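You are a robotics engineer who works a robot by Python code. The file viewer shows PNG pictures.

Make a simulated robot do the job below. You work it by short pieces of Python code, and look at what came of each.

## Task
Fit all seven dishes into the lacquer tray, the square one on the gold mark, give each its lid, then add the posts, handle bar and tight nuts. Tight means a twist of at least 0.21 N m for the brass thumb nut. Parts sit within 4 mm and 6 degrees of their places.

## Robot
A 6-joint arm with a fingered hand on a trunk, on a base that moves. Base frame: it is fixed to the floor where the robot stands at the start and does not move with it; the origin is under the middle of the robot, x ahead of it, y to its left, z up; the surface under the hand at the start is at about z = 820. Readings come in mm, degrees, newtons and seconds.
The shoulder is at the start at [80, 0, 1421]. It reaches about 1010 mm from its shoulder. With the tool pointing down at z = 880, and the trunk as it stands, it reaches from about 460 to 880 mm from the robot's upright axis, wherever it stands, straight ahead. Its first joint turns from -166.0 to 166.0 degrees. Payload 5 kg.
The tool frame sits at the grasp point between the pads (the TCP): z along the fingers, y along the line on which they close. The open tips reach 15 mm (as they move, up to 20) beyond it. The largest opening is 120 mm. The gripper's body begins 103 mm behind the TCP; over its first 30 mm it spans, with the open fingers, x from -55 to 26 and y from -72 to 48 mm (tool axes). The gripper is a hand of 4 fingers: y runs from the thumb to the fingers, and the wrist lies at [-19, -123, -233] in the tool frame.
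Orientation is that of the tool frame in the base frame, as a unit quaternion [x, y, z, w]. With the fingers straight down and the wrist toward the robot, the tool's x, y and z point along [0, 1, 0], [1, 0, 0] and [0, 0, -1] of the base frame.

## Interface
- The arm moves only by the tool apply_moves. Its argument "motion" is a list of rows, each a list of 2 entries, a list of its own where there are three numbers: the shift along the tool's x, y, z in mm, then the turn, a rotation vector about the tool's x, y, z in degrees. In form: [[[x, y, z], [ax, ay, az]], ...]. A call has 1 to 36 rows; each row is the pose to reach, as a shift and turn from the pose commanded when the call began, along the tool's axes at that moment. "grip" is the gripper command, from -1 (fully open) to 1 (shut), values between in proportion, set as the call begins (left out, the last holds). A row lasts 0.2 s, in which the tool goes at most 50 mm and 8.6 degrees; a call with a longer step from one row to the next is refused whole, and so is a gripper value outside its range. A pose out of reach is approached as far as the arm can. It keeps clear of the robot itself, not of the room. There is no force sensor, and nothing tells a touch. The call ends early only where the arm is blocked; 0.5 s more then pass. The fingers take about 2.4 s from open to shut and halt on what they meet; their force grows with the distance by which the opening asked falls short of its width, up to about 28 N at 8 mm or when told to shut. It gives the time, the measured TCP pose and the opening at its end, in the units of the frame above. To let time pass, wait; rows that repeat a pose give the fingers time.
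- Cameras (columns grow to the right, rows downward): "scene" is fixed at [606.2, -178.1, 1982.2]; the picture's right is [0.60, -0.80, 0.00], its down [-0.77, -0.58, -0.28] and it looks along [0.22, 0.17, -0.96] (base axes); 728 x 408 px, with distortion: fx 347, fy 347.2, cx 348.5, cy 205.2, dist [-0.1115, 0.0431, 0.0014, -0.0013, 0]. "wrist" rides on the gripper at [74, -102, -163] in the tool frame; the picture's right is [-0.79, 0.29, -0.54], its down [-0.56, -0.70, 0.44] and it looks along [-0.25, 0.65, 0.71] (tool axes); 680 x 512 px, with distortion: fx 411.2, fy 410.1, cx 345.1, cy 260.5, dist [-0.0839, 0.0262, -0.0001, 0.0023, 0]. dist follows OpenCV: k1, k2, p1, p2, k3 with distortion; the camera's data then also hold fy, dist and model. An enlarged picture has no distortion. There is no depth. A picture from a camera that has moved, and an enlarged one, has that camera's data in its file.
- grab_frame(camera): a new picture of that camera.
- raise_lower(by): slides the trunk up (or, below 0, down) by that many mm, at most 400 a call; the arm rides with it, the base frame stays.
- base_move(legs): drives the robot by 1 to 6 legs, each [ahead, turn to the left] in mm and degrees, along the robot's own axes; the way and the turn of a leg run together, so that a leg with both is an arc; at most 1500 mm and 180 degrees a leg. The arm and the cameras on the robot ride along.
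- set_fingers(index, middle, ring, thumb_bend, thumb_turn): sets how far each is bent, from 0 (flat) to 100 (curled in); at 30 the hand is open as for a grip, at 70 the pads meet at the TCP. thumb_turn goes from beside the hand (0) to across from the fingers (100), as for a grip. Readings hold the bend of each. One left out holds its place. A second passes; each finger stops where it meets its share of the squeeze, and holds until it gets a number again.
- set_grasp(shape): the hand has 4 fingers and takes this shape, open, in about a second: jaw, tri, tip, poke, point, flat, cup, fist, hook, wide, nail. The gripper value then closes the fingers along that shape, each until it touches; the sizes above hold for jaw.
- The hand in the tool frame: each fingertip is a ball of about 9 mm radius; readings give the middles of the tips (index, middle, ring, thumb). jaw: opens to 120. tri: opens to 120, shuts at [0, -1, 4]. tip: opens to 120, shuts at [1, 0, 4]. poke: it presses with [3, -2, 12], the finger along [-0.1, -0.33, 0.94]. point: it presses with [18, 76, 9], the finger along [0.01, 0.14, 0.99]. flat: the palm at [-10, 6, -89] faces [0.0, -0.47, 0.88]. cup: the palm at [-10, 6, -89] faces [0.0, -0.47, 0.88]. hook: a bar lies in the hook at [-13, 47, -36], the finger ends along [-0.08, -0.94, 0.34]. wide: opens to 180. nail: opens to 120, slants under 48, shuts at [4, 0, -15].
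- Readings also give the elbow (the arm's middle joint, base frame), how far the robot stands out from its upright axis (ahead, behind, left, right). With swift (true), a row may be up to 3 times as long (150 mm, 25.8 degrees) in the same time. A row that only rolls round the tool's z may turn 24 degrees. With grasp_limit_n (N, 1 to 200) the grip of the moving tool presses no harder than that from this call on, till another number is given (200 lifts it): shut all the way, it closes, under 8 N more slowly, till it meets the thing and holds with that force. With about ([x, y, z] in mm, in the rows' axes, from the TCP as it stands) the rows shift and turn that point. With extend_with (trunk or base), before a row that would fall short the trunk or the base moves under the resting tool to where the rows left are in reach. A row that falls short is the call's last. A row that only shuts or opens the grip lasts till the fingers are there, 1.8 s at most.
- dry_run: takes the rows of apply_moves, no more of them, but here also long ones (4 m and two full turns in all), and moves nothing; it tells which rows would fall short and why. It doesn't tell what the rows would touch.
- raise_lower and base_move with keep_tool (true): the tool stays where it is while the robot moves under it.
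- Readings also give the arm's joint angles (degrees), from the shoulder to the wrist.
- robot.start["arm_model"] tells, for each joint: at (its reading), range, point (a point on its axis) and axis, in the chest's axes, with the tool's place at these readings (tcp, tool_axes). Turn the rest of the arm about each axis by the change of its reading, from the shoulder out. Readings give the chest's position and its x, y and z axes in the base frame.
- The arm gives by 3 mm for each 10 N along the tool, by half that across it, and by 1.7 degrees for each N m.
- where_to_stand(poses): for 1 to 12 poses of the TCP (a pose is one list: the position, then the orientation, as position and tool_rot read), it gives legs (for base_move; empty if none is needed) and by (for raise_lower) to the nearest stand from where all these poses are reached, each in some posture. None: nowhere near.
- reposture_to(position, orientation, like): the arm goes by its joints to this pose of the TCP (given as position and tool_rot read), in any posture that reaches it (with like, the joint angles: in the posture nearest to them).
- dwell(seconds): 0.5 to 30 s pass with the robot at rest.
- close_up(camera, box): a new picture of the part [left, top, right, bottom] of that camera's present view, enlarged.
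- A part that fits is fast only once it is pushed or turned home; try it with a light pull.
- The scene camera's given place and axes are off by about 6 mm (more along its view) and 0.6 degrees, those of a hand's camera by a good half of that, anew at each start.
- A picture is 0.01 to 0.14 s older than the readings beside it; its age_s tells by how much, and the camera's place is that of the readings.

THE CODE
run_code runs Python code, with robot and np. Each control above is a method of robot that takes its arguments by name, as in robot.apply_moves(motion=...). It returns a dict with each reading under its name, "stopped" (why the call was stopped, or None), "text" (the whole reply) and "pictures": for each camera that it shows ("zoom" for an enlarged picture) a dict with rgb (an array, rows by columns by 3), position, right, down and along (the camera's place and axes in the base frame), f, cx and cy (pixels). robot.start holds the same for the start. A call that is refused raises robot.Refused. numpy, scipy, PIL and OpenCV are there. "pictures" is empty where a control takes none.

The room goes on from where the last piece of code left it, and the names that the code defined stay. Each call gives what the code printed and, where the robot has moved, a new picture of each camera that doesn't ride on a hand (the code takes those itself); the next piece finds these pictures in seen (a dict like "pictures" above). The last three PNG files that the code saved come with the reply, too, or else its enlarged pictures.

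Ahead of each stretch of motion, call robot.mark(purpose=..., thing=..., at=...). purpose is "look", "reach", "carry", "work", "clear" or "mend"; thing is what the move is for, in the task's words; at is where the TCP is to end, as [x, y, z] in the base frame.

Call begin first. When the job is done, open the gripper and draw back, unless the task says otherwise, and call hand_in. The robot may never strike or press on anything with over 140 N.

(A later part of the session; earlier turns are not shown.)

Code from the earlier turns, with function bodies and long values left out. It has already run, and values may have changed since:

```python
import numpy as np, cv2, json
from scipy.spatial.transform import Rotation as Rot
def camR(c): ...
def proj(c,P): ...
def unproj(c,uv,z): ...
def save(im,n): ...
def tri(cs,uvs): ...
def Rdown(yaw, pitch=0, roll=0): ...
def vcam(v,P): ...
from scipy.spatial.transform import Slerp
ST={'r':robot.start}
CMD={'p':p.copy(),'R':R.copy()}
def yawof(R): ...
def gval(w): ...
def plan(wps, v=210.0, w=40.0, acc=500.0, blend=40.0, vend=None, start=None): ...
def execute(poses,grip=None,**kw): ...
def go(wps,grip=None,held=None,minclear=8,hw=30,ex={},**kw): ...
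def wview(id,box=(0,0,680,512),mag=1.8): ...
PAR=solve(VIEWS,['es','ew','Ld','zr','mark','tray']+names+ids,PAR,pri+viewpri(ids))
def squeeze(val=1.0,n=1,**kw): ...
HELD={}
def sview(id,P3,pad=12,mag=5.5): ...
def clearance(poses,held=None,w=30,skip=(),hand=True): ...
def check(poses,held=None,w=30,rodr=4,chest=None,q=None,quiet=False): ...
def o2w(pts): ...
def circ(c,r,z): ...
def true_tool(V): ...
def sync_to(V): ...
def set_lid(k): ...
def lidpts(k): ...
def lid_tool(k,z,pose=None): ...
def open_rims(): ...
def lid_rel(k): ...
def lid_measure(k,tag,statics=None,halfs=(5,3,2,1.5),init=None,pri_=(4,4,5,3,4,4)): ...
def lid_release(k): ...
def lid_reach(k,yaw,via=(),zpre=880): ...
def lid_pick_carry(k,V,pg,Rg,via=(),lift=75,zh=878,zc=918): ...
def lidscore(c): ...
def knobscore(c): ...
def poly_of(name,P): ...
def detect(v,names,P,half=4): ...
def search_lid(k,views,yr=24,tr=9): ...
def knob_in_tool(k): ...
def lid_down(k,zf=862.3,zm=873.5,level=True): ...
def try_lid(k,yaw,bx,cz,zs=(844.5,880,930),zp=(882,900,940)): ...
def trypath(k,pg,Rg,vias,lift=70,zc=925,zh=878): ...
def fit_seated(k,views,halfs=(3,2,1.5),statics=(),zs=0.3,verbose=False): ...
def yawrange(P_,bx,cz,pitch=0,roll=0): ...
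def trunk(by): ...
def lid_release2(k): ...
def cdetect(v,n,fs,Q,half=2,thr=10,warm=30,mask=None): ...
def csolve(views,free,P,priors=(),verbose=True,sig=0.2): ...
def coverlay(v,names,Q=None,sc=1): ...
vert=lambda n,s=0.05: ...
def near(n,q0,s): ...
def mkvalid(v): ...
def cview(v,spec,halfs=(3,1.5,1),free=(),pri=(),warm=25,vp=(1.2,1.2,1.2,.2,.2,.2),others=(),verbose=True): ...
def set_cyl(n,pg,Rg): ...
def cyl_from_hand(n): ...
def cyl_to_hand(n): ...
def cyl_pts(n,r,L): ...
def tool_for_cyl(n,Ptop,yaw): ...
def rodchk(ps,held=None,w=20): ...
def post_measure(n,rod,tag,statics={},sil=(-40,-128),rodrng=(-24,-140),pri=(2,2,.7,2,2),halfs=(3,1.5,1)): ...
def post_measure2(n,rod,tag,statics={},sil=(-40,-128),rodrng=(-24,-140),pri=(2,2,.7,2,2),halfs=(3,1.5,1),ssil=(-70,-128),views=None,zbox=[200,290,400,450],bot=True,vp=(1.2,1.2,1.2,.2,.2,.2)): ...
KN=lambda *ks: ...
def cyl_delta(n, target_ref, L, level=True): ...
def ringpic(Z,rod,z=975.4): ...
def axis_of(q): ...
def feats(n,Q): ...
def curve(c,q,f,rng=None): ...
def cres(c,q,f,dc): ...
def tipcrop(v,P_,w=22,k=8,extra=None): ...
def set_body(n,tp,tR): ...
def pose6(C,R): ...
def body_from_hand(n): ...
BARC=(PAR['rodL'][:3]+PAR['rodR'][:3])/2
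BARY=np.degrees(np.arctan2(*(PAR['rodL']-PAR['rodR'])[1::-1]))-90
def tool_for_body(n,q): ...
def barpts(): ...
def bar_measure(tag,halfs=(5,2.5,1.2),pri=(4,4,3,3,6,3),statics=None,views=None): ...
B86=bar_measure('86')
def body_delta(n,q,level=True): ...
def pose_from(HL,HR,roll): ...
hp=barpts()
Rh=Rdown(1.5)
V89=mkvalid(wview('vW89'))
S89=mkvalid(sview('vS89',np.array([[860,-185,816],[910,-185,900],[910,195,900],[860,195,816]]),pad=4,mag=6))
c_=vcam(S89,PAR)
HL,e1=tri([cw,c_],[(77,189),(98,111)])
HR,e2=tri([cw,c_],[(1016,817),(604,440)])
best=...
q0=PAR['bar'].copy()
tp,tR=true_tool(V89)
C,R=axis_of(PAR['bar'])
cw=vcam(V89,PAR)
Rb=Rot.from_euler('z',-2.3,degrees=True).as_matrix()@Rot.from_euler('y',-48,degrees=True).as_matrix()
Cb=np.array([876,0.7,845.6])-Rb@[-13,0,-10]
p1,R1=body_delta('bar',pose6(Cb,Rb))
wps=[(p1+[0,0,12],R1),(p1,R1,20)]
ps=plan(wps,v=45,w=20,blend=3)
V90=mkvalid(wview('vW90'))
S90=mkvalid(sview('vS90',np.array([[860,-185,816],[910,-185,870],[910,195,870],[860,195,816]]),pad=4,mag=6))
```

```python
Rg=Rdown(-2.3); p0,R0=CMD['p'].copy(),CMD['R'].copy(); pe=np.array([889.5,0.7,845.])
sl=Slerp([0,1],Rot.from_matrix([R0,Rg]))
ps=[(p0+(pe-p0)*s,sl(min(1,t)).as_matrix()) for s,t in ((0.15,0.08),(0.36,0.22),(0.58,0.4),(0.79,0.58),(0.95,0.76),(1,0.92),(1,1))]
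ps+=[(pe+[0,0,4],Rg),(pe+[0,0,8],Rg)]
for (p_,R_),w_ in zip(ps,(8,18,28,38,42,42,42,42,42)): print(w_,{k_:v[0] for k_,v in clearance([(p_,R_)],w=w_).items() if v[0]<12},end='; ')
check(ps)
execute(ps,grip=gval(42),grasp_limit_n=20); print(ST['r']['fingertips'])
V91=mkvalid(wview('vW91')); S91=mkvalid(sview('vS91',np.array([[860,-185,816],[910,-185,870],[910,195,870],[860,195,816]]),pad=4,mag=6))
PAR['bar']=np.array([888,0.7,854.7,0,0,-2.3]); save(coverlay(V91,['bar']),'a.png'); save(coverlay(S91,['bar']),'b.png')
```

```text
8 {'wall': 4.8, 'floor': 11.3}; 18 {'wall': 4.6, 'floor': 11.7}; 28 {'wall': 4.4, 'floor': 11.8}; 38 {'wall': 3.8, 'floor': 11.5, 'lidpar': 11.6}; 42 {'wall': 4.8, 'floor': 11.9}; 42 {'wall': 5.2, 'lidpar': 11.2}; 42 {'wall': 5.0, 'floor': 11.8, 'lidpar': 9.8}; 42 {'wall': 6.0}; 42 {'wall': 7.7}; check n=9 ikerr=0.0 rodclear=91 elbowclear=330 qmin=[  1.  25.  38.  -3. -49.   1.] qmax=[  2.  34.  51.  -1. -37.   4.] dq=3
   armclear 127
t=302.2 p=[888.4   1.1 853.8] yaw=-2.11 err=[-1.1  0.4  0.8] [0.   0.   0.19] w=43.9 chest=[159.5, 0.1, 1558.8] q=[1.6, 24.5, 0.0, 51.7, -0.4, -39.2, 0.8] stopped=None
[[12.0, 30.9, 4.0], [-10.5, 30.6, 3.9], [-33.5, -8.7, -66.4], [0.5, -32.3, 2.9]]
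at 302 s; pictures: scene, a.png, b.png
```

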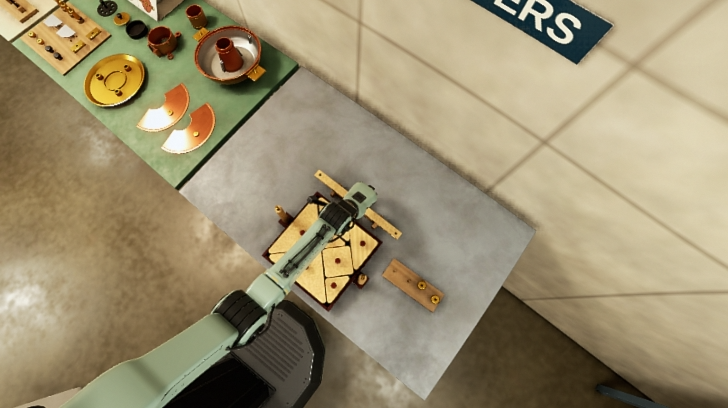

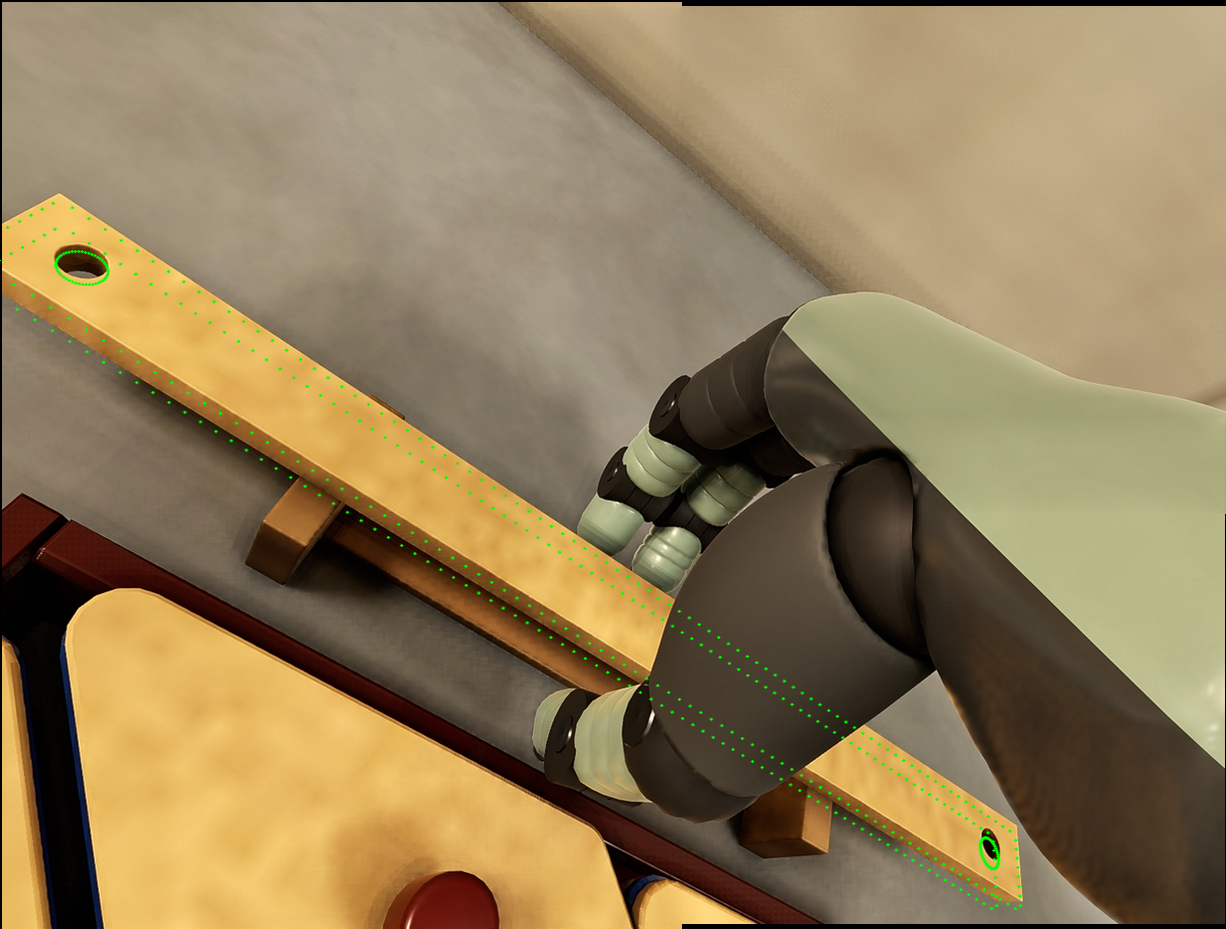

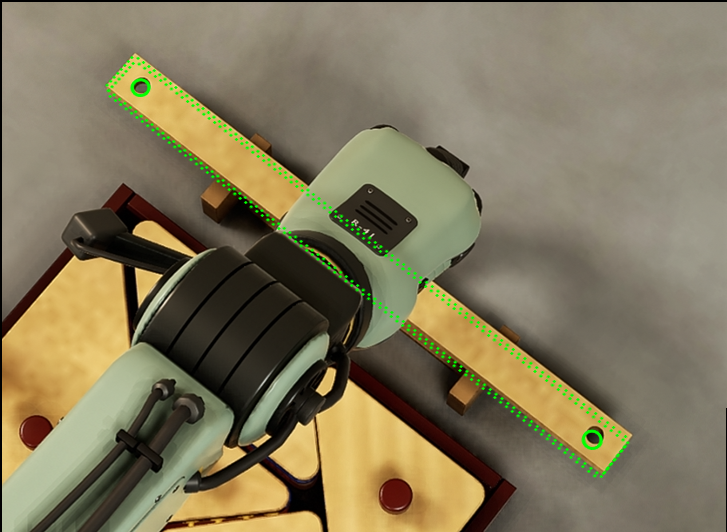

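```python
PAR['vW91']=np.zeros(6); PAR['bar']=np.array([890,0.7,854.7,0,0,-2.0]); q0=PAR['bar'].copy()
for h in (4,2,1.2):
    V91['cobs']=cdetect(V91,'bar',[('fart',30,170),('neart',30,170),('nearb',30,170),'boreR','boreL'],PAR,h,warm=40)+cdetect(V91,'kn_par',['topfar'],PAR,h,warm=10)
    S91['cobs']=cdetect(S91,'bar',[('fart',110,175),('neart',110,175),('fart',-175,-60),('neart',-175,-60),'endLt','endRt','boreL','boreR'],PAR,h,warm=40)
    PAR.update(csolve([V91,S91],['bar','vW91'],PAR,[near('bar',q0,(4,4,.2,.2,.3,3)),lambda Q:Q['vW91']/np.array((1.2,1.2,1.2,.2,.2,.2))],verbose=h==1.2))
tp,tR=true_tool(V91); print(tp,yawof(tR))
Rg=Rdown(PAR['bar'][5]); pg=np.r_[PAR['bar'][:2],854.2]-Rg@[0,1,0]; print(pg-tp)
sync_to(V91)
if np.linalg.norm(pg-tp)>1.5: execute([(pg,Rg)])
squeeze(n=4,grasp_limit_n=20); set_body('bar',pg,Rg)
hp=barpts(); pp,Rp=tool_for_body('bar',np.r_[BARC[:2],991.6+10+9,0,0,BARY]); print(pp)
robot.mark(purpose='carry',thing='handle bar',at=[float(v) for v in pp-[0,0,36]])
wps=[(CMD['p']+[0,0,45],CMD['R'],80),(np.r_[800,pp[1],pp[2]+14],Rp),(pp+[0,0,14],Rp),(pp,Rp,60)]
go(wps,blend=12,v=170,acc=350,hw=24)
B92=bar_measure('92',statics=KN('bigB','smB','sq'))
```

```text
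bar [890.27, 0.99, 854.76, -0.07, 0.03, -2.01] +- [0.06, 0.07, 0.18, 0.1, 0.23, 0.03]
vW91 [0.74, 0.18, 1.14, 0.09, 0.17, 0.0] +- [0.34, 0.45, 0.2, 0.11, 0.09, 0.06]
vW91/bar.fart:+0.06~0.06/45 vW91/bar.neart:-0.08~0.08/43 vW91/bar.nearb:+0.14~0.14/44 vW91/bar.boreR:-0.02~0.05/44 vW91/bar.boreL:+0.09~0.09/45 vW91/kn_par.topfar:-0.10~0.10/11 vS91/bar.fart:+0.01~0.03/21 vS91/bar.neart:-0.02~0.03/21 vS91/bar.fart:+0.06~0.06/38 vS91/bar.neart:+0.02~0.04/38 vS91/bar.endLt:-0.02~0.03/8 vS91/bar.endRt:-0.06~0.06/8 vS91/bar.boreL:+0.04~0.04/46 vS91/bar.boreR:+0.04~0.06/44
[8.88772539e+02 4.33121389e-01 8.52886775e+02] -2.0746765020243423
[0.49998171 0.58872367 1.31322481]
cmd->true [-0.7 -0.3 -0.1] [0.1  0.16 0.23]
t=302.7 p=[886.9   2.6 854.8] yaw=-2.11 err=[-2.4  1.6  0.6] [ 0.    0.   -0.09] w=43.6 chest=[159.4, 0.1, 1558.8] q=[1.5, 24.2, 0.0, 52.4, -0.5, -39.7, 0.9] stopped=None
t=304.8 p=[887.3   2.5 854.6] yaw=-2.11 err=[-2.   1.5  0.4] [ 0.    0.   -0.09] w=22.3 chest=[159.7, 0.0, 1558.8] q=[1.5, 24.3, 0.0, 52.4, -0.5, -39.6, 0.9] stopped=None
[[10.9, 18.5, 3.7], [-11.6, 17.9, 3.0], [-32.9, -7.5, -74.4], [-0.3, -20.9, 2.7]] [64.0, 64.0, 100.0, 62.0, 100.0]
[6.99085764e+02 6.30168826e-01 1.01004081e+03]
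check n=13 ikerr=0.0 rodclear=96 elbowclear=320 qmin=[  2.  -4.  55.  -0. -78.  -1.] qmax=[  3.  24. 118.   1. -42.   1.] dq=9
   armclear 136
t=307.9 p=[6.9770e+02 6.0000e-01 1.0109e+03] yaw=-1.54 err=[-1.4 -0.   0.9] [ 0.01 -0.21  0.15] w=21.4 chest=[160.1, 0.0, 1558.9] q=[2.7, -4.9, 0.0, 117.1, 0.7, -74.9, -1.0] stopped=None
bar [700.34, -1.08, 1011.8, 0.66, 1.35, -2.38] +- [0.09, 0.15, 0.24, 0.1, 0.69, 0.03]
vW92 [-0.46, -0.13, 0.31, -0.13, -0.13, -0.04] +- [0.63, 0.49, 0.23, 0.09, 0.1, 0.05]
vW92/bar.fart:-0.30~0.52/24 vW92/bar.neart:+0.36~0.37/22 vW92/bar.nearb:+0.60~0.60/15 vW92/bar.boreL:+0.04~0.11/37 vW92/bar.boreR:-0.05~0.09/11 vW92/kn_bigB.topfar:-0.00~0.03/22 vW92/kn_bigB.bot:-0.06~0.06/17 vW92/kn_smB.topfar:-0.11~0.11/17 vW92/kn_smB.bot:+0.17~0.19/14 vW92/kn_sq.topfar:+0.09~0.09/20 vW92/kn_sq.bot:-0.07~0.11/11 vSL92/bar.fart:-0.25~0.30/11 vSL92/bar.endLt:-0.00~0.08/6 vSL92/bar.boreL:+0.11~0.11/44 vSR92/bar.fart:+0.24~0.24/1 vSR92/bar.endRt:-0.28~0.28/4 vSR92/bar.boreR:-0.24~0.38/16
rodL hole bottom - tip [ 1.97 -1.52 11.93]
rodR hole bottom - tip [-1.94 -1.62  8.48]
[[10.9, 18.5, 3.7], [-12.2, 18.2, 4.9], [-32.8, -5.2, -77.1], [-0.3, -20.9, 2.7]] [-1.9  2.  -0.9]
at 308 s; pictures: scene, a.png, b.png
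```

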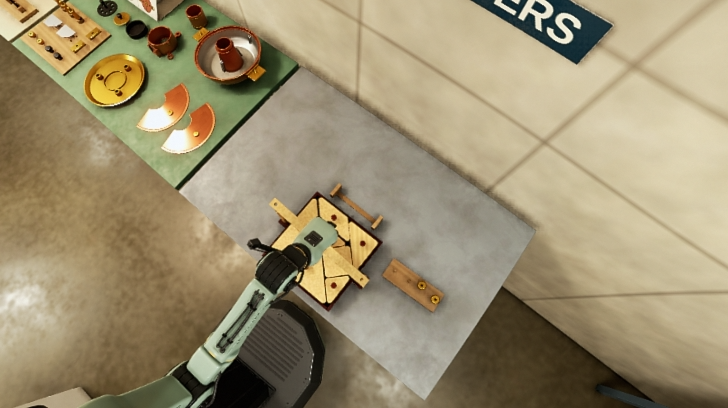

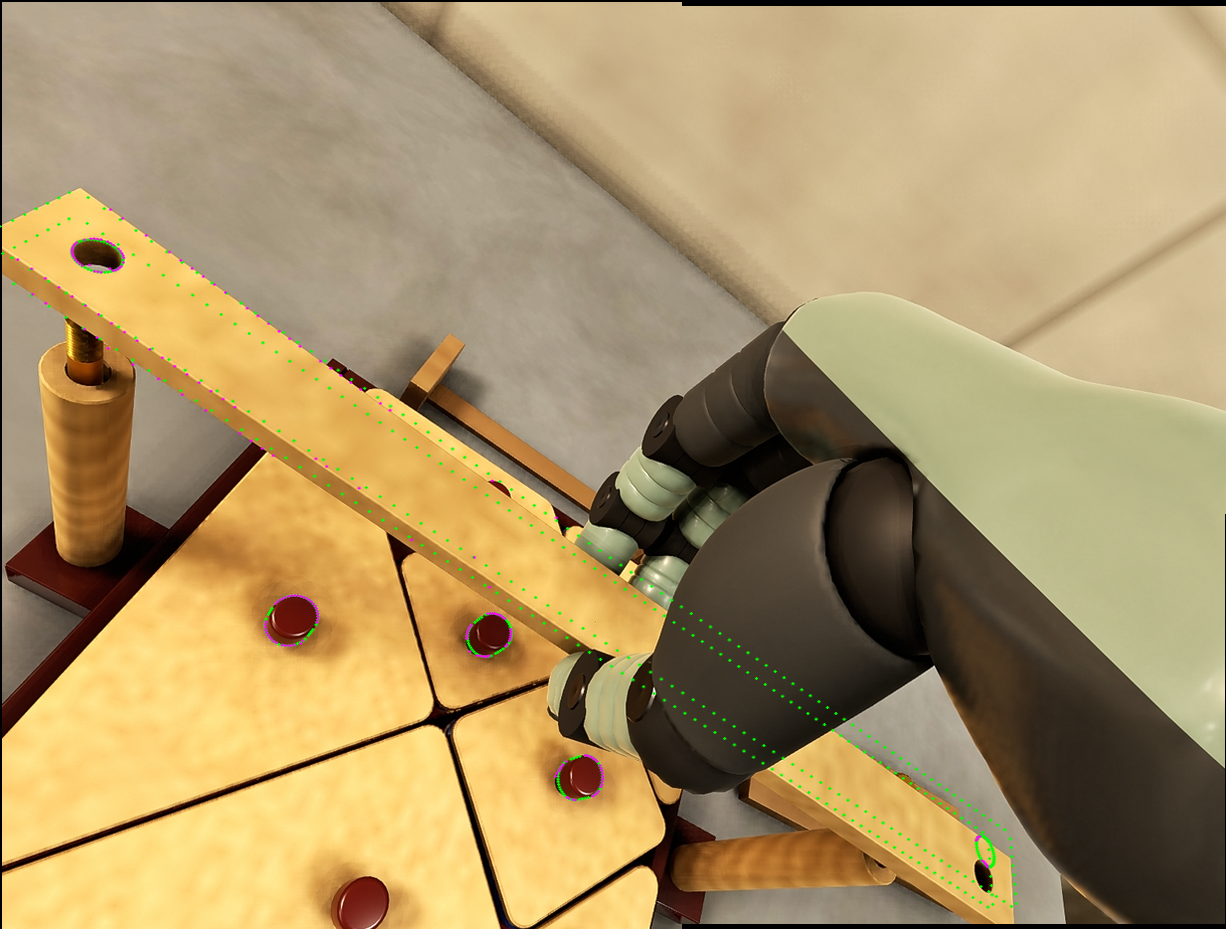

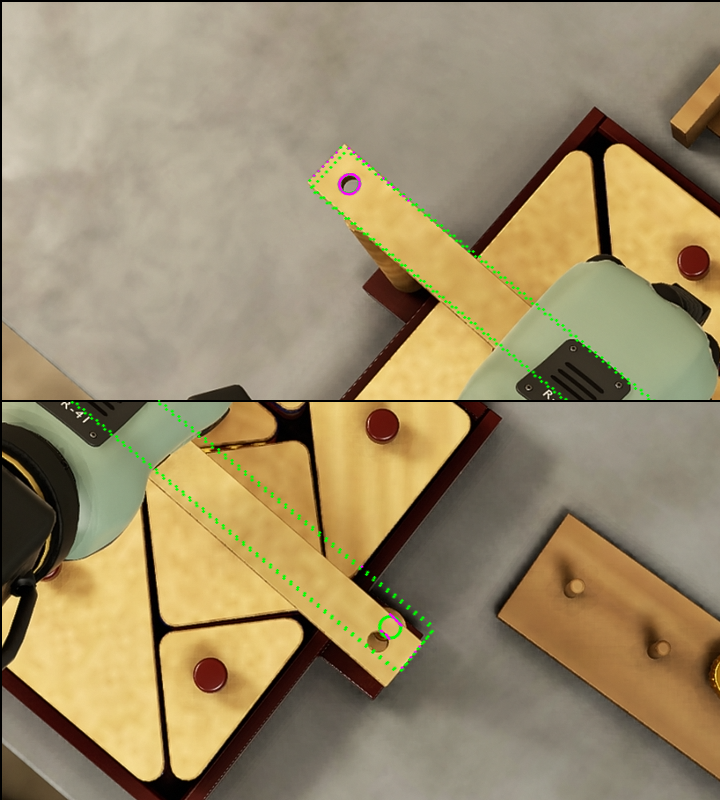

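```python
V,SLv,SRv=B92; cw=vcam(V,PAR)
HL,e1=tri([cw,vcam(SLv,PAR)],[(97,255),(349,184)]); HR,e2=tri([cw,vcam(SRv,PAR)],[(983,876),(377,241)]); print(HL,e1,HR,e2,np.linalg.norm(HL-HR))
PAR['bar']=pose_from(HL,HR,0)
B92=bar_measure('92',halfs=(3,1.5,1),statics=KN('bigB','smB','sq'),views=B92)
```

```text
[ 706.83641939  160.79527825 1013.96503266] [0.10540215380675012, 0.10540215380666249] [ 684.99174451 -162.31016068 1009.2594313 ] [0.00027680490750052483, 0.00027680490756393477] 323.8772254598943
bar [696.1, -0.76, 1011.22, 0.75, -0.18, -3.87] +- [0.06, 0.08, 0.19, 0.06, 0.41, 0.02]
vW92 [-1.23, 0.16, 0.26, -0.18, -0.26, -0.01] +- [0.55, 0.41, 0.2, 0.07, 0.09, 0.04]
vW92/bar.fart:+0.06~0.06/40 vW92/bar.neart:-0.08~0.08/46 vW92/bar.nearb:+0.11~0.11/41 vW92/bar.boreL:+0.04~0.06/42 vW92/bar.boreR:+0.01~0.02/44 vW92/kn_bigB.topfar:-0.01~0.05/19 vW92/kn_bigB.bot:-0.06~0.06/14 vW92/kn_smB.topfar:-0.13~0.13/22 vW92/kn_smB.bot:+0.12~0.16/13 vW92/kn_sq.topfar:+0.09~0.09/19 vW92/kn_sq.bot:-0.08~0.12/11 vSL92/bar.fart:-0.05~0.05/12 vSL92/bar.endLt:-0.03~0.03/8 vSL92/bar.boreL:+0.16~0.16/41 vSR92/bar.fart:+0.18~0.19/11 vSR92/bar.endRt:-0.23~0.23/8 vSR92/bar.boreR:+0.05~0.07/47
rodL hole bottom - tip [ 2.21 -1.42 11.76]
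rodR hole bottom - tip [-10.13  -1.05   7.47]
[[10.9, 18.5, 3.7], [-12.2, 18.2, 4.9], [-32.8, -5.2, -77.1], [-0.3, -20.9, 2.7]] [-1.8 -2.1 -0.6]
at 308 s; pictures: a.png, b.png
```

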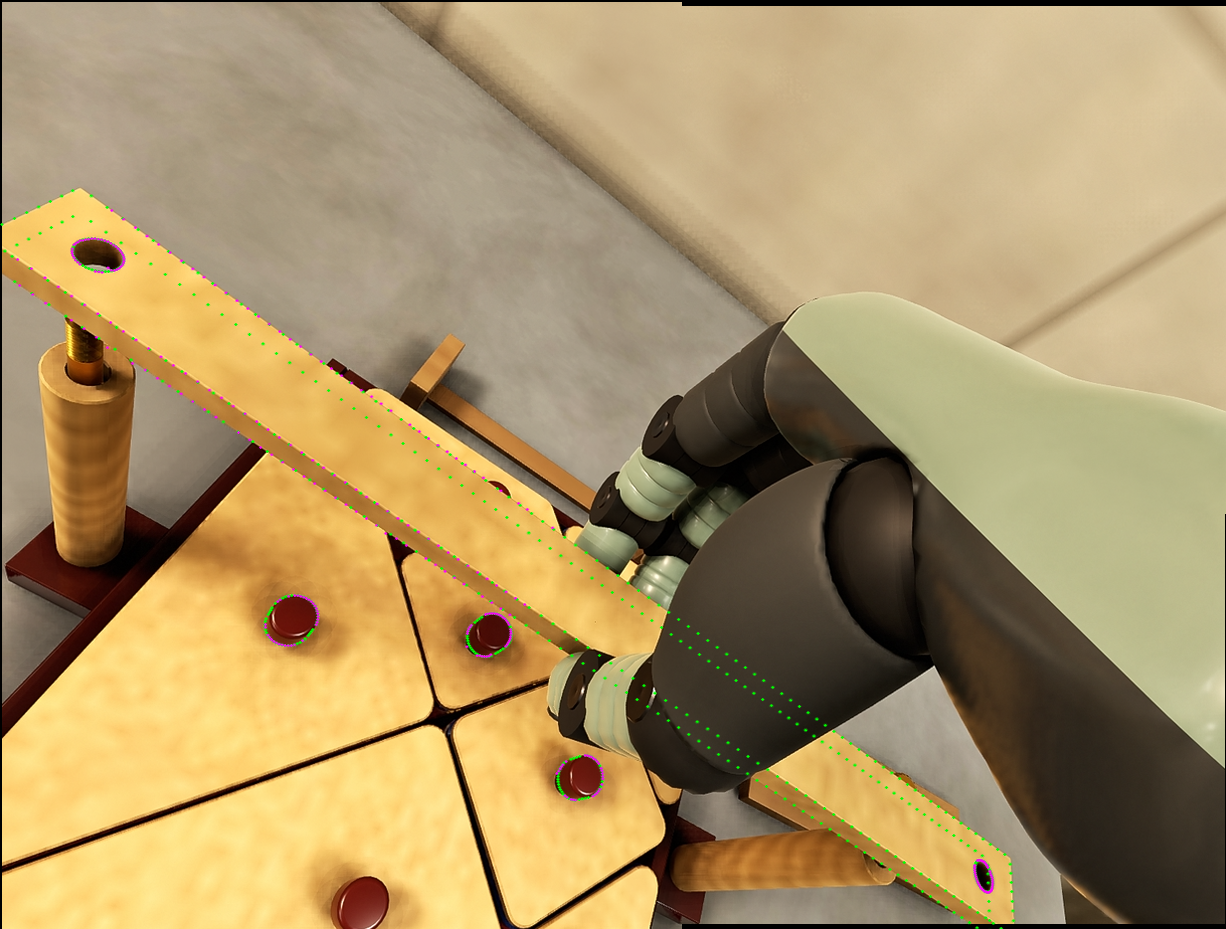

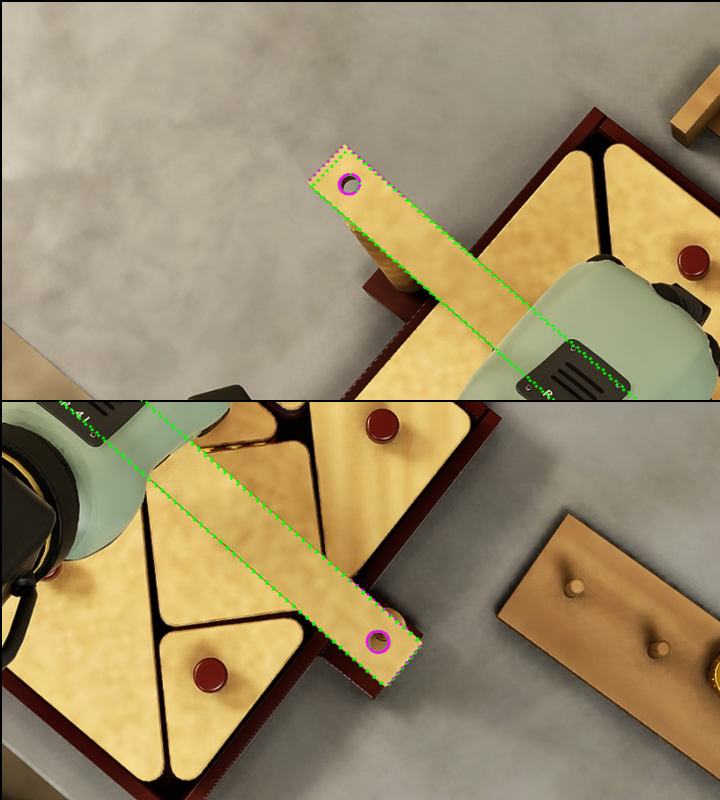

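```python
go([body_delta('bar',np.r_[BARC[:2],991.6+10+2.2,0,PAR['bar'][4],BARY])],v=18,w=4,blend=1,hw=24)
B93=bar_measure('93',halfs=(3,1.5,1),statics=KN('bigB','smB','sq'))
```

```text
check n=3 ikerr=0.0 rodclear=125 elbowclear=367 qmin=[  3.  -4. 115.   1. -75.  -3.] qmax=[  3.  -4. 116.   1. -74.  -2.] dq=1
   armclear 251
t=308.9 p=[ 701.9    2.2 1002.3] yaw=0.32 err=[-1.1  0.1 -0.3] [-0.04 -0.03 -0.17] w=20.9 chest=[159.6, 0.0, 1558.9] q=[2.5, -4.4, 0.0, 115.3, 1.1, -73.9, -2.9] stopped=None
bar [696.67, 1.07, 1009.99, -2.25, 1.85, -1.66] +- [0.09, 0.14, 0.23, 0.08, 0.41, 0.03]
vW93 [-1.28, 1.79, 0.41, -0.2, -0.11, -0.15] +- [0.6, 0.45, 0.22, 0.08, 0.1, 0.06]
vW93/bar.fart:-0.02~0.06/40 vW93/bar.neart:-0.01~0.03/44 vW93/bar.nearb:-0.03~0.06/38 vW93/bar.boreL:+0.09~0.09/40 vW93/bar.boreR:-0.03~0.17/10 vW93/kn_bigB.topfar:+0.02~0.04/23 vW93/kn_bigB.bot:-0.04~0.05/16 vW93/kn_smB.topfar:-0.10~0.10/22 vW93/kn_smB.bot:+0.09~0.10/11 vW93/kn_sq.topfar:+0.13~0.13/18 vW93/kn_sq.bot:-0.01~0.07/10 vSL93/bar.fart:+0.03~0.19/10 vSL93/bar.endLt:+0.02~0.14/6 vSL93/bar.boreL:+0.04~0.04/43 vSR93/bar.endRt:-0.22~0.22/3 vSR93/bar.boreR:-0.05~0.13/8
rodL hole bottom - tip [-3.91  0.08  1.89]
rodR hole bottom - tip [-3.55  0.07 14.92]
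[[10.9, 18.5, 3.7], [-12.2, 18.2, 4.9], [-32.8, -5.2, -77.1], [-1.5, -20.8, 3.3]] [-1.2 -4.5 -9.1]
at 309 s; pictures: scene, a.png, b.png
```

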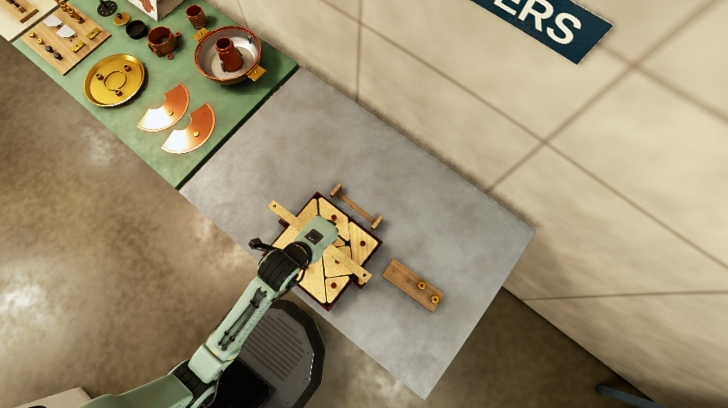

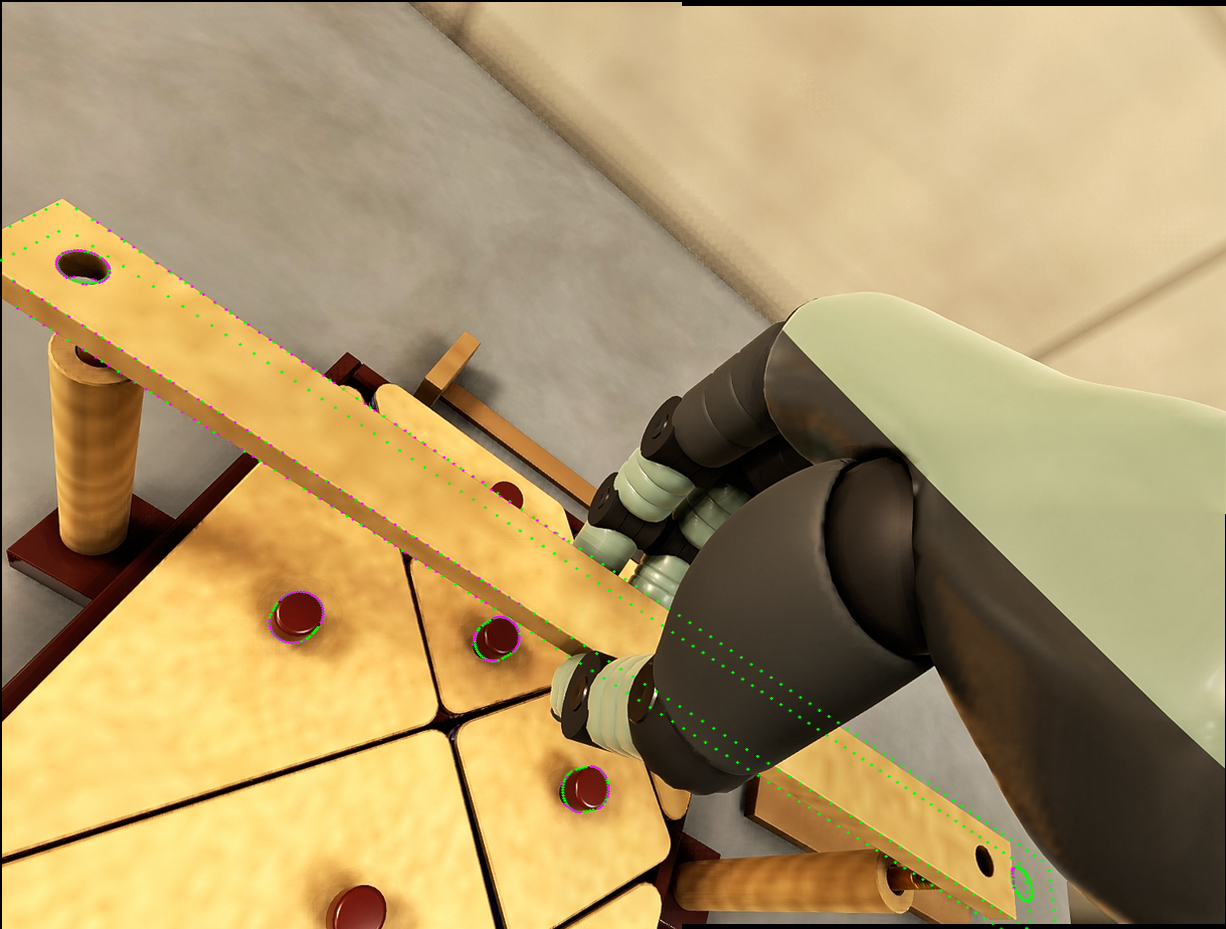

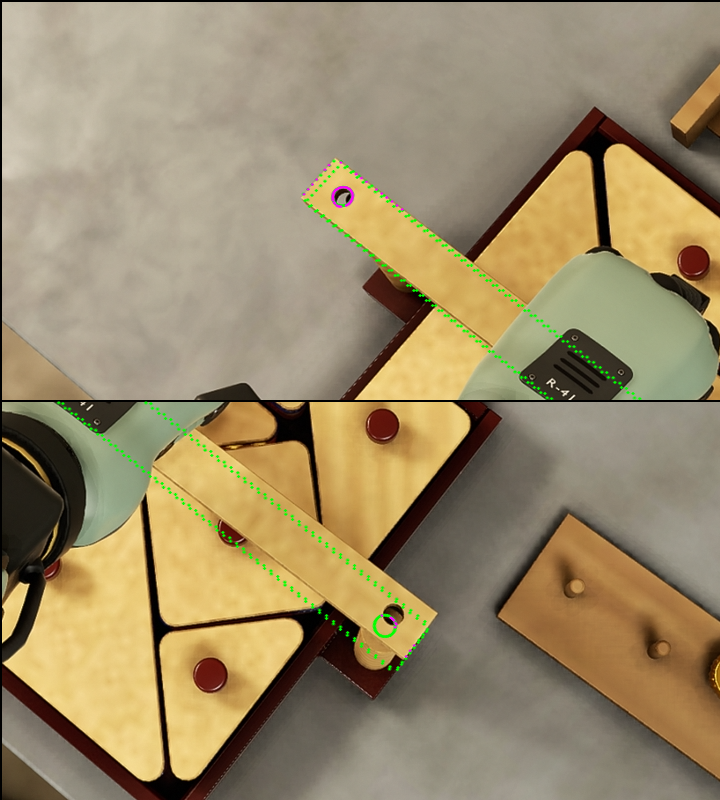

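```python
def find_hole(v,P_,win=45):
    c=vcam(v,PAR); m=proj(c,[P_])[0]; im=v['c']['rgb'].astype(np.float32); rp=4.8*c['f']/((P_-c['position'])@camR(c)[2])
    wood=((im[...,0]>150)&(im[...,0]-im[...,2]>65)&(im[...,1]>0.68*im[...,0])).astype(np.uint8); n_,lab,st,cen=cv2.connectedComponentsWithStats(1-wood)
    cand=[(np.linalg.norm(cen[j]-m),j) for j in range(1,n_) if 0.3*np.pi*rp*rp<st[j,4]<2.2*np.pi*rp*rp]
    d,j=min(cand); assert d<win*max(1,rp/10),d
    return cen[j]
def bar_measure2(tag,views=None,**kw):
    if views is None:
        V=mkvalid(wview('vW'+tag)); body_from_hand('bar')
        SLv=mkvalid(sview('vSL'+tag,np.array([PAR['rodL'][:3]+[0,-50,20],PAR['rodL'][:3]+[0,20,20]]),pad=4,mag=6)); SRv=mkvalid(sview('vSR'+tag,np.array([PAR['rodR'][:3]+[0,50,20],PAR['rodR'][:3]+[0,-20,20]]),pad=4,mag=6)); views=(V,SLv,SRv)
    V,SLv,SRv=views; PAR[V['id']]=np.zeros(6); C,R=axis_of(PAR['bar'])
    try:
        H=[tri([vcam(V,PAR),vcam(S,PAR)],[find_hole(V,C+s*162.2*R[:,1]),find_hole(S,C+s*162.2*R[:,1])]) for s,S in ((1,SLv),(-1,SRv))]
        print('init',[h[0].round(1) for h in H],[round(h[1][0],2) for h in H])
        if abs(np.linalg.norm(H[0][0]-H[1][0])-324.4)<3: PAR['bar']=pose_from(H[0][0],H[1][0],0)
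    except Exception as e: print('no init',e)
    return bar_measure(tag,halfs=(3,1.5,1),statics=KN('bigB','smB','sq'),views=views,**kw)
PAR['bar']=np.r_[BARC[:2],1004,0,0,BARY]
B93=bar_measure2('93',views=B93)
```

```text
init [array([ 701.1,  162.5, 1005.6]), array([ 699.9, -160.8, 1005.2])] [0.11, 0.38]
bar [700.48, 1.21, 1002.89, -0.13, 0.71, -0.27] +- [0.06, 0.08, 0.18, 0.05, 0.41, 0.02]
vW93 [-2.62, 1.89, 0.52, -0.22, -0.32, -0.08] +- [0.55, 0.4, 0.2, 0.07, 0.09, 0.04]
vW93/bar.fart:+0.07~0.08/40 vW93/bar.neart:-0.09~0.09/43 vW93/bar.nearb:+0.10~0.10/43 vW93/bar.boreL:+0.06~0.07/43 vW93/bar.boreR:+0.02~0.03/43 vW93/kn_bigB.topfar:-0.04~0.05/20 vW93/kn_bigB.bot:-0.04~0.05/18 vW93/kn_smB.topfar:-0.14~0.14/21 vW93/kn_smB.bot:+0.07~0.17/8 vW93/kn_sq.topfar:+0.05~0.05/21 vW93/kn_sq.bot:-0.07~0.08/13 vSL93/bar.fart:-0.07~0.07/10 vSL93/bar.endLt:-0.10~0.10/6 vSL93/bar.boreL:+0.06~0.08/39 vSR93/bar.fart:-0.03~0.05/13 vSR93/bar.endRt:-0.21~0.21/8 vSR93/bar.boreR:-0.01~0.05/45
rodL hole bottom - tip [-3.76  0.79  0.91]
rodR hole bottom - tip [4.3  0.39 1.67]
[[10.9, 18.5, 3.7], [-12.2, 18.2, 4.9], [-32.8, -5.2, -77.1], [-1.5, -20.8, 3.3]] [-1.4 -0.7 -2.4]
at 309 s; pictures: a.png, b.png
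```

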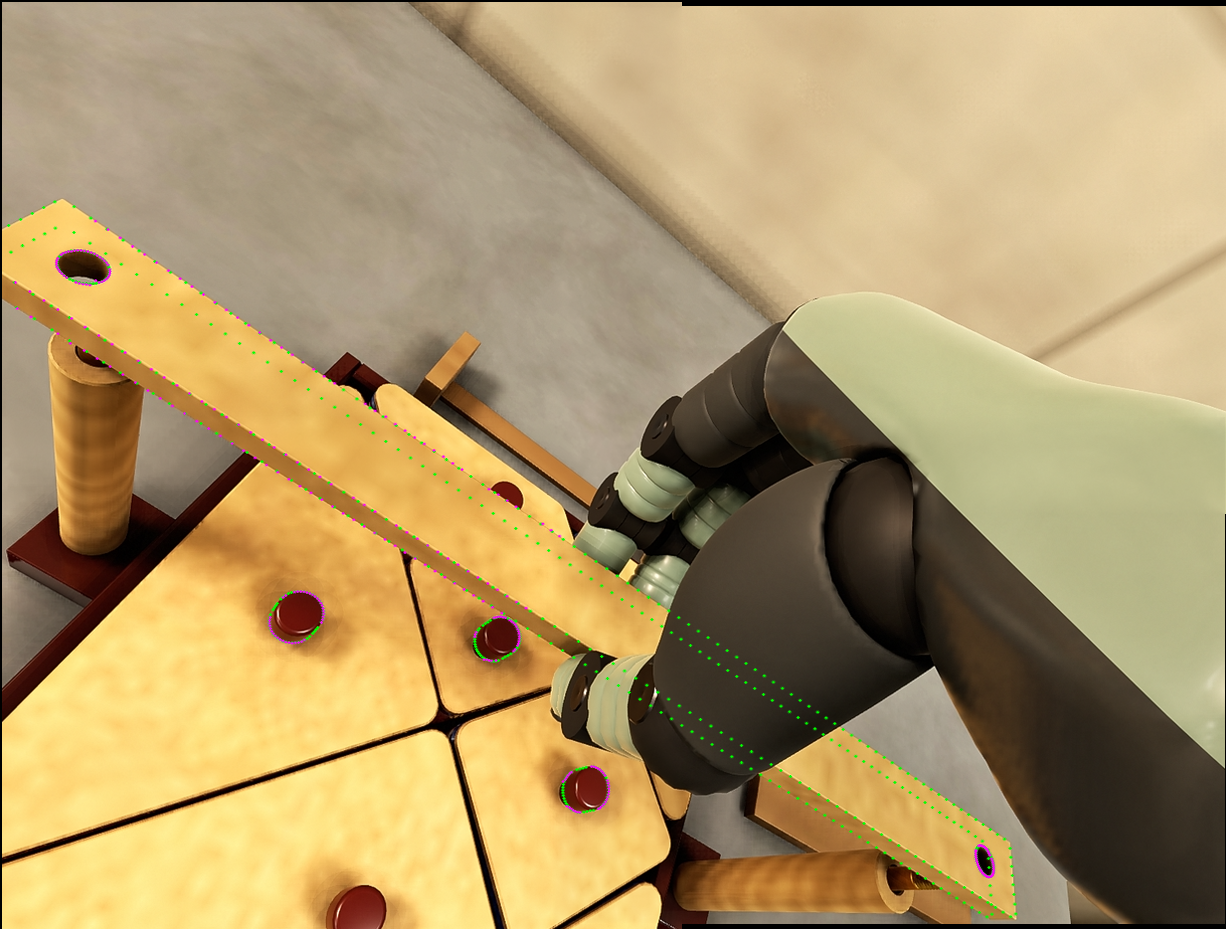

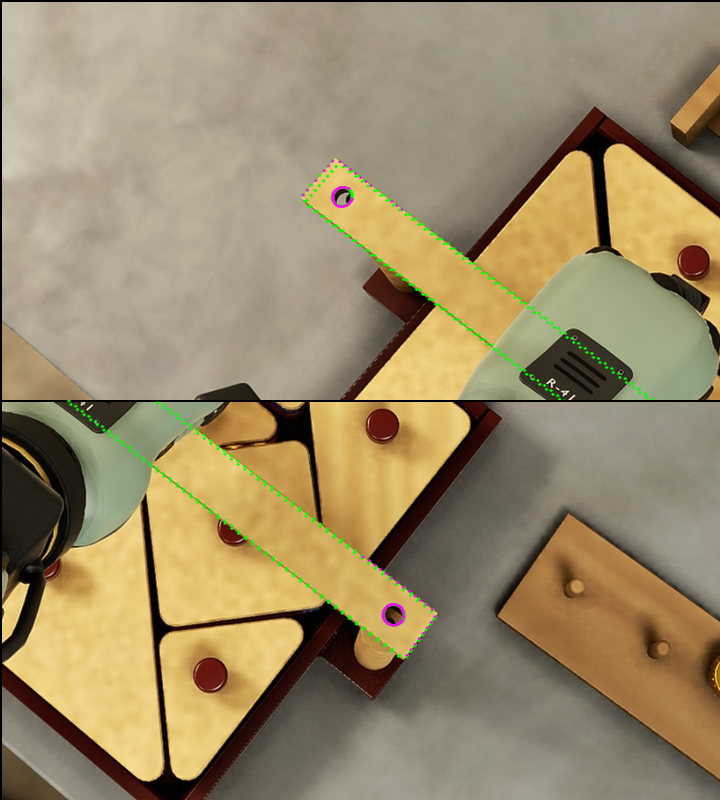

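```python
go([body_delta('bar',np.r_[BARC[0],BARC[1]+0.2,991.6+10+1.6,0,PAR['bar'][4],BARY])],v=10,w=2.5,blend=0,hw=24)
B94=bar_measure2('94')
```

```text
check n=3 ikerr=0.0 rodclear=125 elbowclear=367 qmin=[  2.  -4. 115.   0. -74.  -3.] qmax=[  3.  -4. 115.   1. -74.  -2.] dq=1
   armclear 251
t=309.7 p=[ 700.1    2.2 1004.1] yaw=-0.57 err=[-2.5  0.6  1.2] [-0.15 -0.03  0.37] w=20.9 chest=[159.6, 0.0, 1558.8] q=[2.3, -4.5, 0.0, 115.5, 0.4, -73.9, -1.8] stopped=None
init [array([ 702.8,  161. , 1007.6]), array([ 697.4, -161.2, 1004.5])] [0.2, 0.75]
bar [700.02, 0.64, 1003.26, -0.07, 1.02, -1.1] +- [0.06, 0.08, 0.18, 0.06, 0.41, 0.02]
vW94 [-2.52, 1.8, -0.72, -0.12, -0.29, 0.07] +- [0.55, 0.4, 0.2, 0.07, 0.09, 0.04]
vW94/bar.fart:+0.06~0.08/40 vW94/bar.neart:-0.07~0.07/44 vW94/bar.nearb:+0.08~0.08/42 vW94/bar.boreL:+0.04~0.05/38 vW94/bar.boreR:+0.02~0.03/46 vW94/kn_bigB.topfar:-0.05~0.05/21 vW94/kn_bigB.bot:-0.02~0.03/17 vW94/kn_smB.topfar:-0.17~0.17/19 vW94/kn_smB.bot:+0.22~0.22/9 vW94/kn_sq.topfar:+0.05~0.05/20 vW94/kn_sq.bot:-0.09~0.09/9 vSL94/bar.fart:-0.12~0.12/8 vSL94/bar.endLt:-0.08~0.08/7 vSL94/bar.boreL:+0.04~0.05/45 vSR94/bar.fart:-0.01~0.05/13 vSR94/bar.endRt:-0.22~0.22/8 vSR94/bar.boreR:-0.02~0.05/42
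rodL hole bottom - tip [-1.91  0.2   1.42]
rodR hole bottom - tip [ 1.43 -0.14  1.9 ]
[[10.9, 18.5, 3.7], [-12.2, 18.2, 4.9], [-32.8, -5.2, -77.1], [-1.5, -20.8, 3.3]] [-2.1  1.7 -0.1]
at 310 s; pictures: scene, a.png, b.png
```

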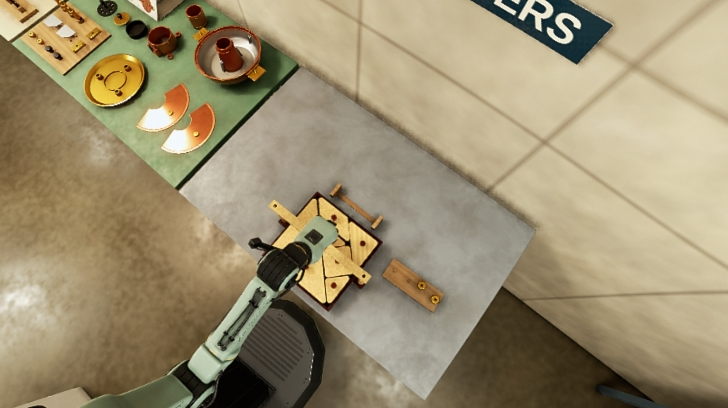

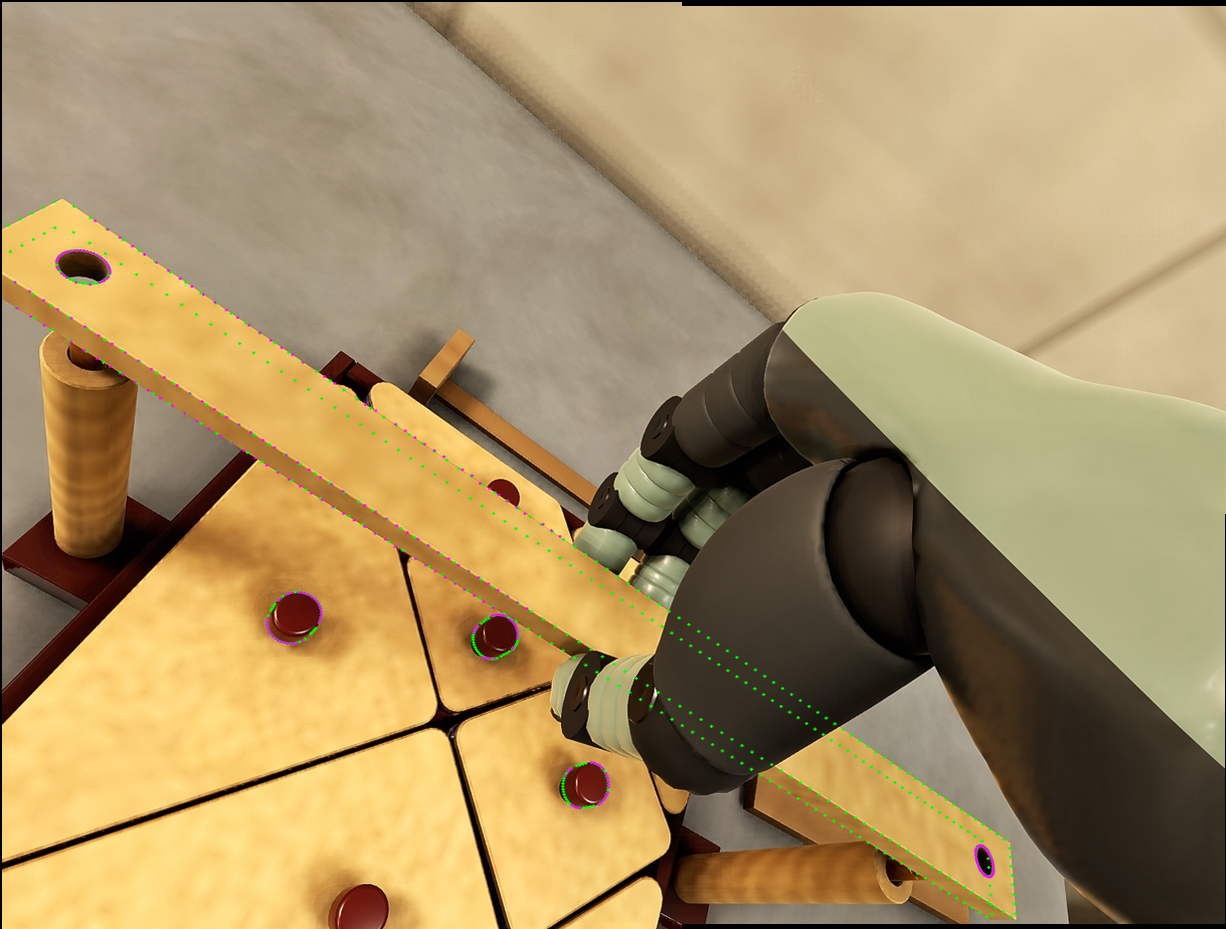

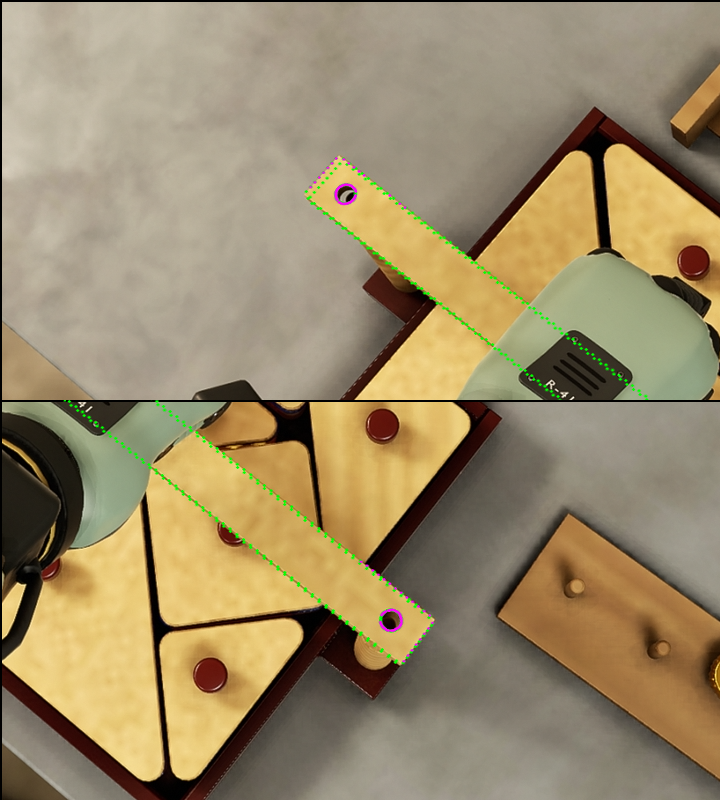

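```python
go([body_delta('bar',np.r_[BARC[0]+0.15,BARC[1],991.6+10+0.5,PAR['bar'][3],PAR['bar'][4],BARY])],v=8,w=2,blend=0,hw=24)
B95=bar_measure2('95')
```

```text
check n=2 ikerr=0.0 rodclear=124 elbowclear=368 qmin=[  2.  -4. 115.  -0. -74.  -1.] qmax=[  2.  -4. 115.   0. -74.  -1.] dq=0
   armclear 252
t=310.7 p=[ 701.1    2.7 1002.9] yaw=-1.62 err=[-1.8  1.2  1.1] [-0.14 -0.03 -0.1 ] w=21.4 chest=[159.6, 0.0, 1558.8] q=[1.9, -4.5, 0.0, 115.4, -0.4, -73.9, -0.5] stopped=None
init [array([ 704.7,  161.6, 1005.4]), array([ 695.3, -161. , 1003.4])] [0.14, 0.38]
bar [699.99, 0.89, 1002.88, -0.38, 1.03, -1.79] +- [0.06, 0.08, 0.18, 0.06, 0.41, 0.02]
vW95 [-1.48, 1.64, -1.17, -0.21, -0.27, 0.2] +- [0.56, 0.4, 0.2, 0.07, 0.09, 0.04]
vW95/bar.fart:+0.06~0.06/37 vW95/bar.neart:-0.07~0.07/43 vW95/bar.nearb:+0.08~0.08/40 vW95/bar.boreL:+0.04~0.06/44 vW95/bar.boreR:+0.03~0.04/46 vW95/kn_bigB.topfar:-0.03~0.04/22 vW95/kn_bigB.bot:-0.07~0.07/14 vW95/kn_smB.topfar:-0.21~0.21/18 vW95/kn_smB.bot:+0.13~0.16/13 vW95/kn_sq.topfar:+0.09~0.09/17 vW95/kn_sq.bot:-0.09~0.12/11 vSL95/bar.fart:-0.15~0.15/9 vSL95/bar.endLt:-0.07~0.07/8 vSL95/bar.boreL:+0.04~0.05/47 vSR95/bar.fart:-0.04~0.05/13 vSR95/bar.endRt:-0.15~0.15/5 vSR95/bar.boreR:-0.00~0.05/44
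rodL hole bottom - tip [0.01 0.34 0.11]
rodR hole bottom - tip [-0.55  0.1   2.45]
[[11.2, 17.7, 3.9], [-10.4, 18.1, 4.7], [-32.8, -5.2, -77.1], [0.5, -20.9, 3.0]] [-1.9  0.3  0.2]
at 311 s; pictures: scene, a.png, b.png
```

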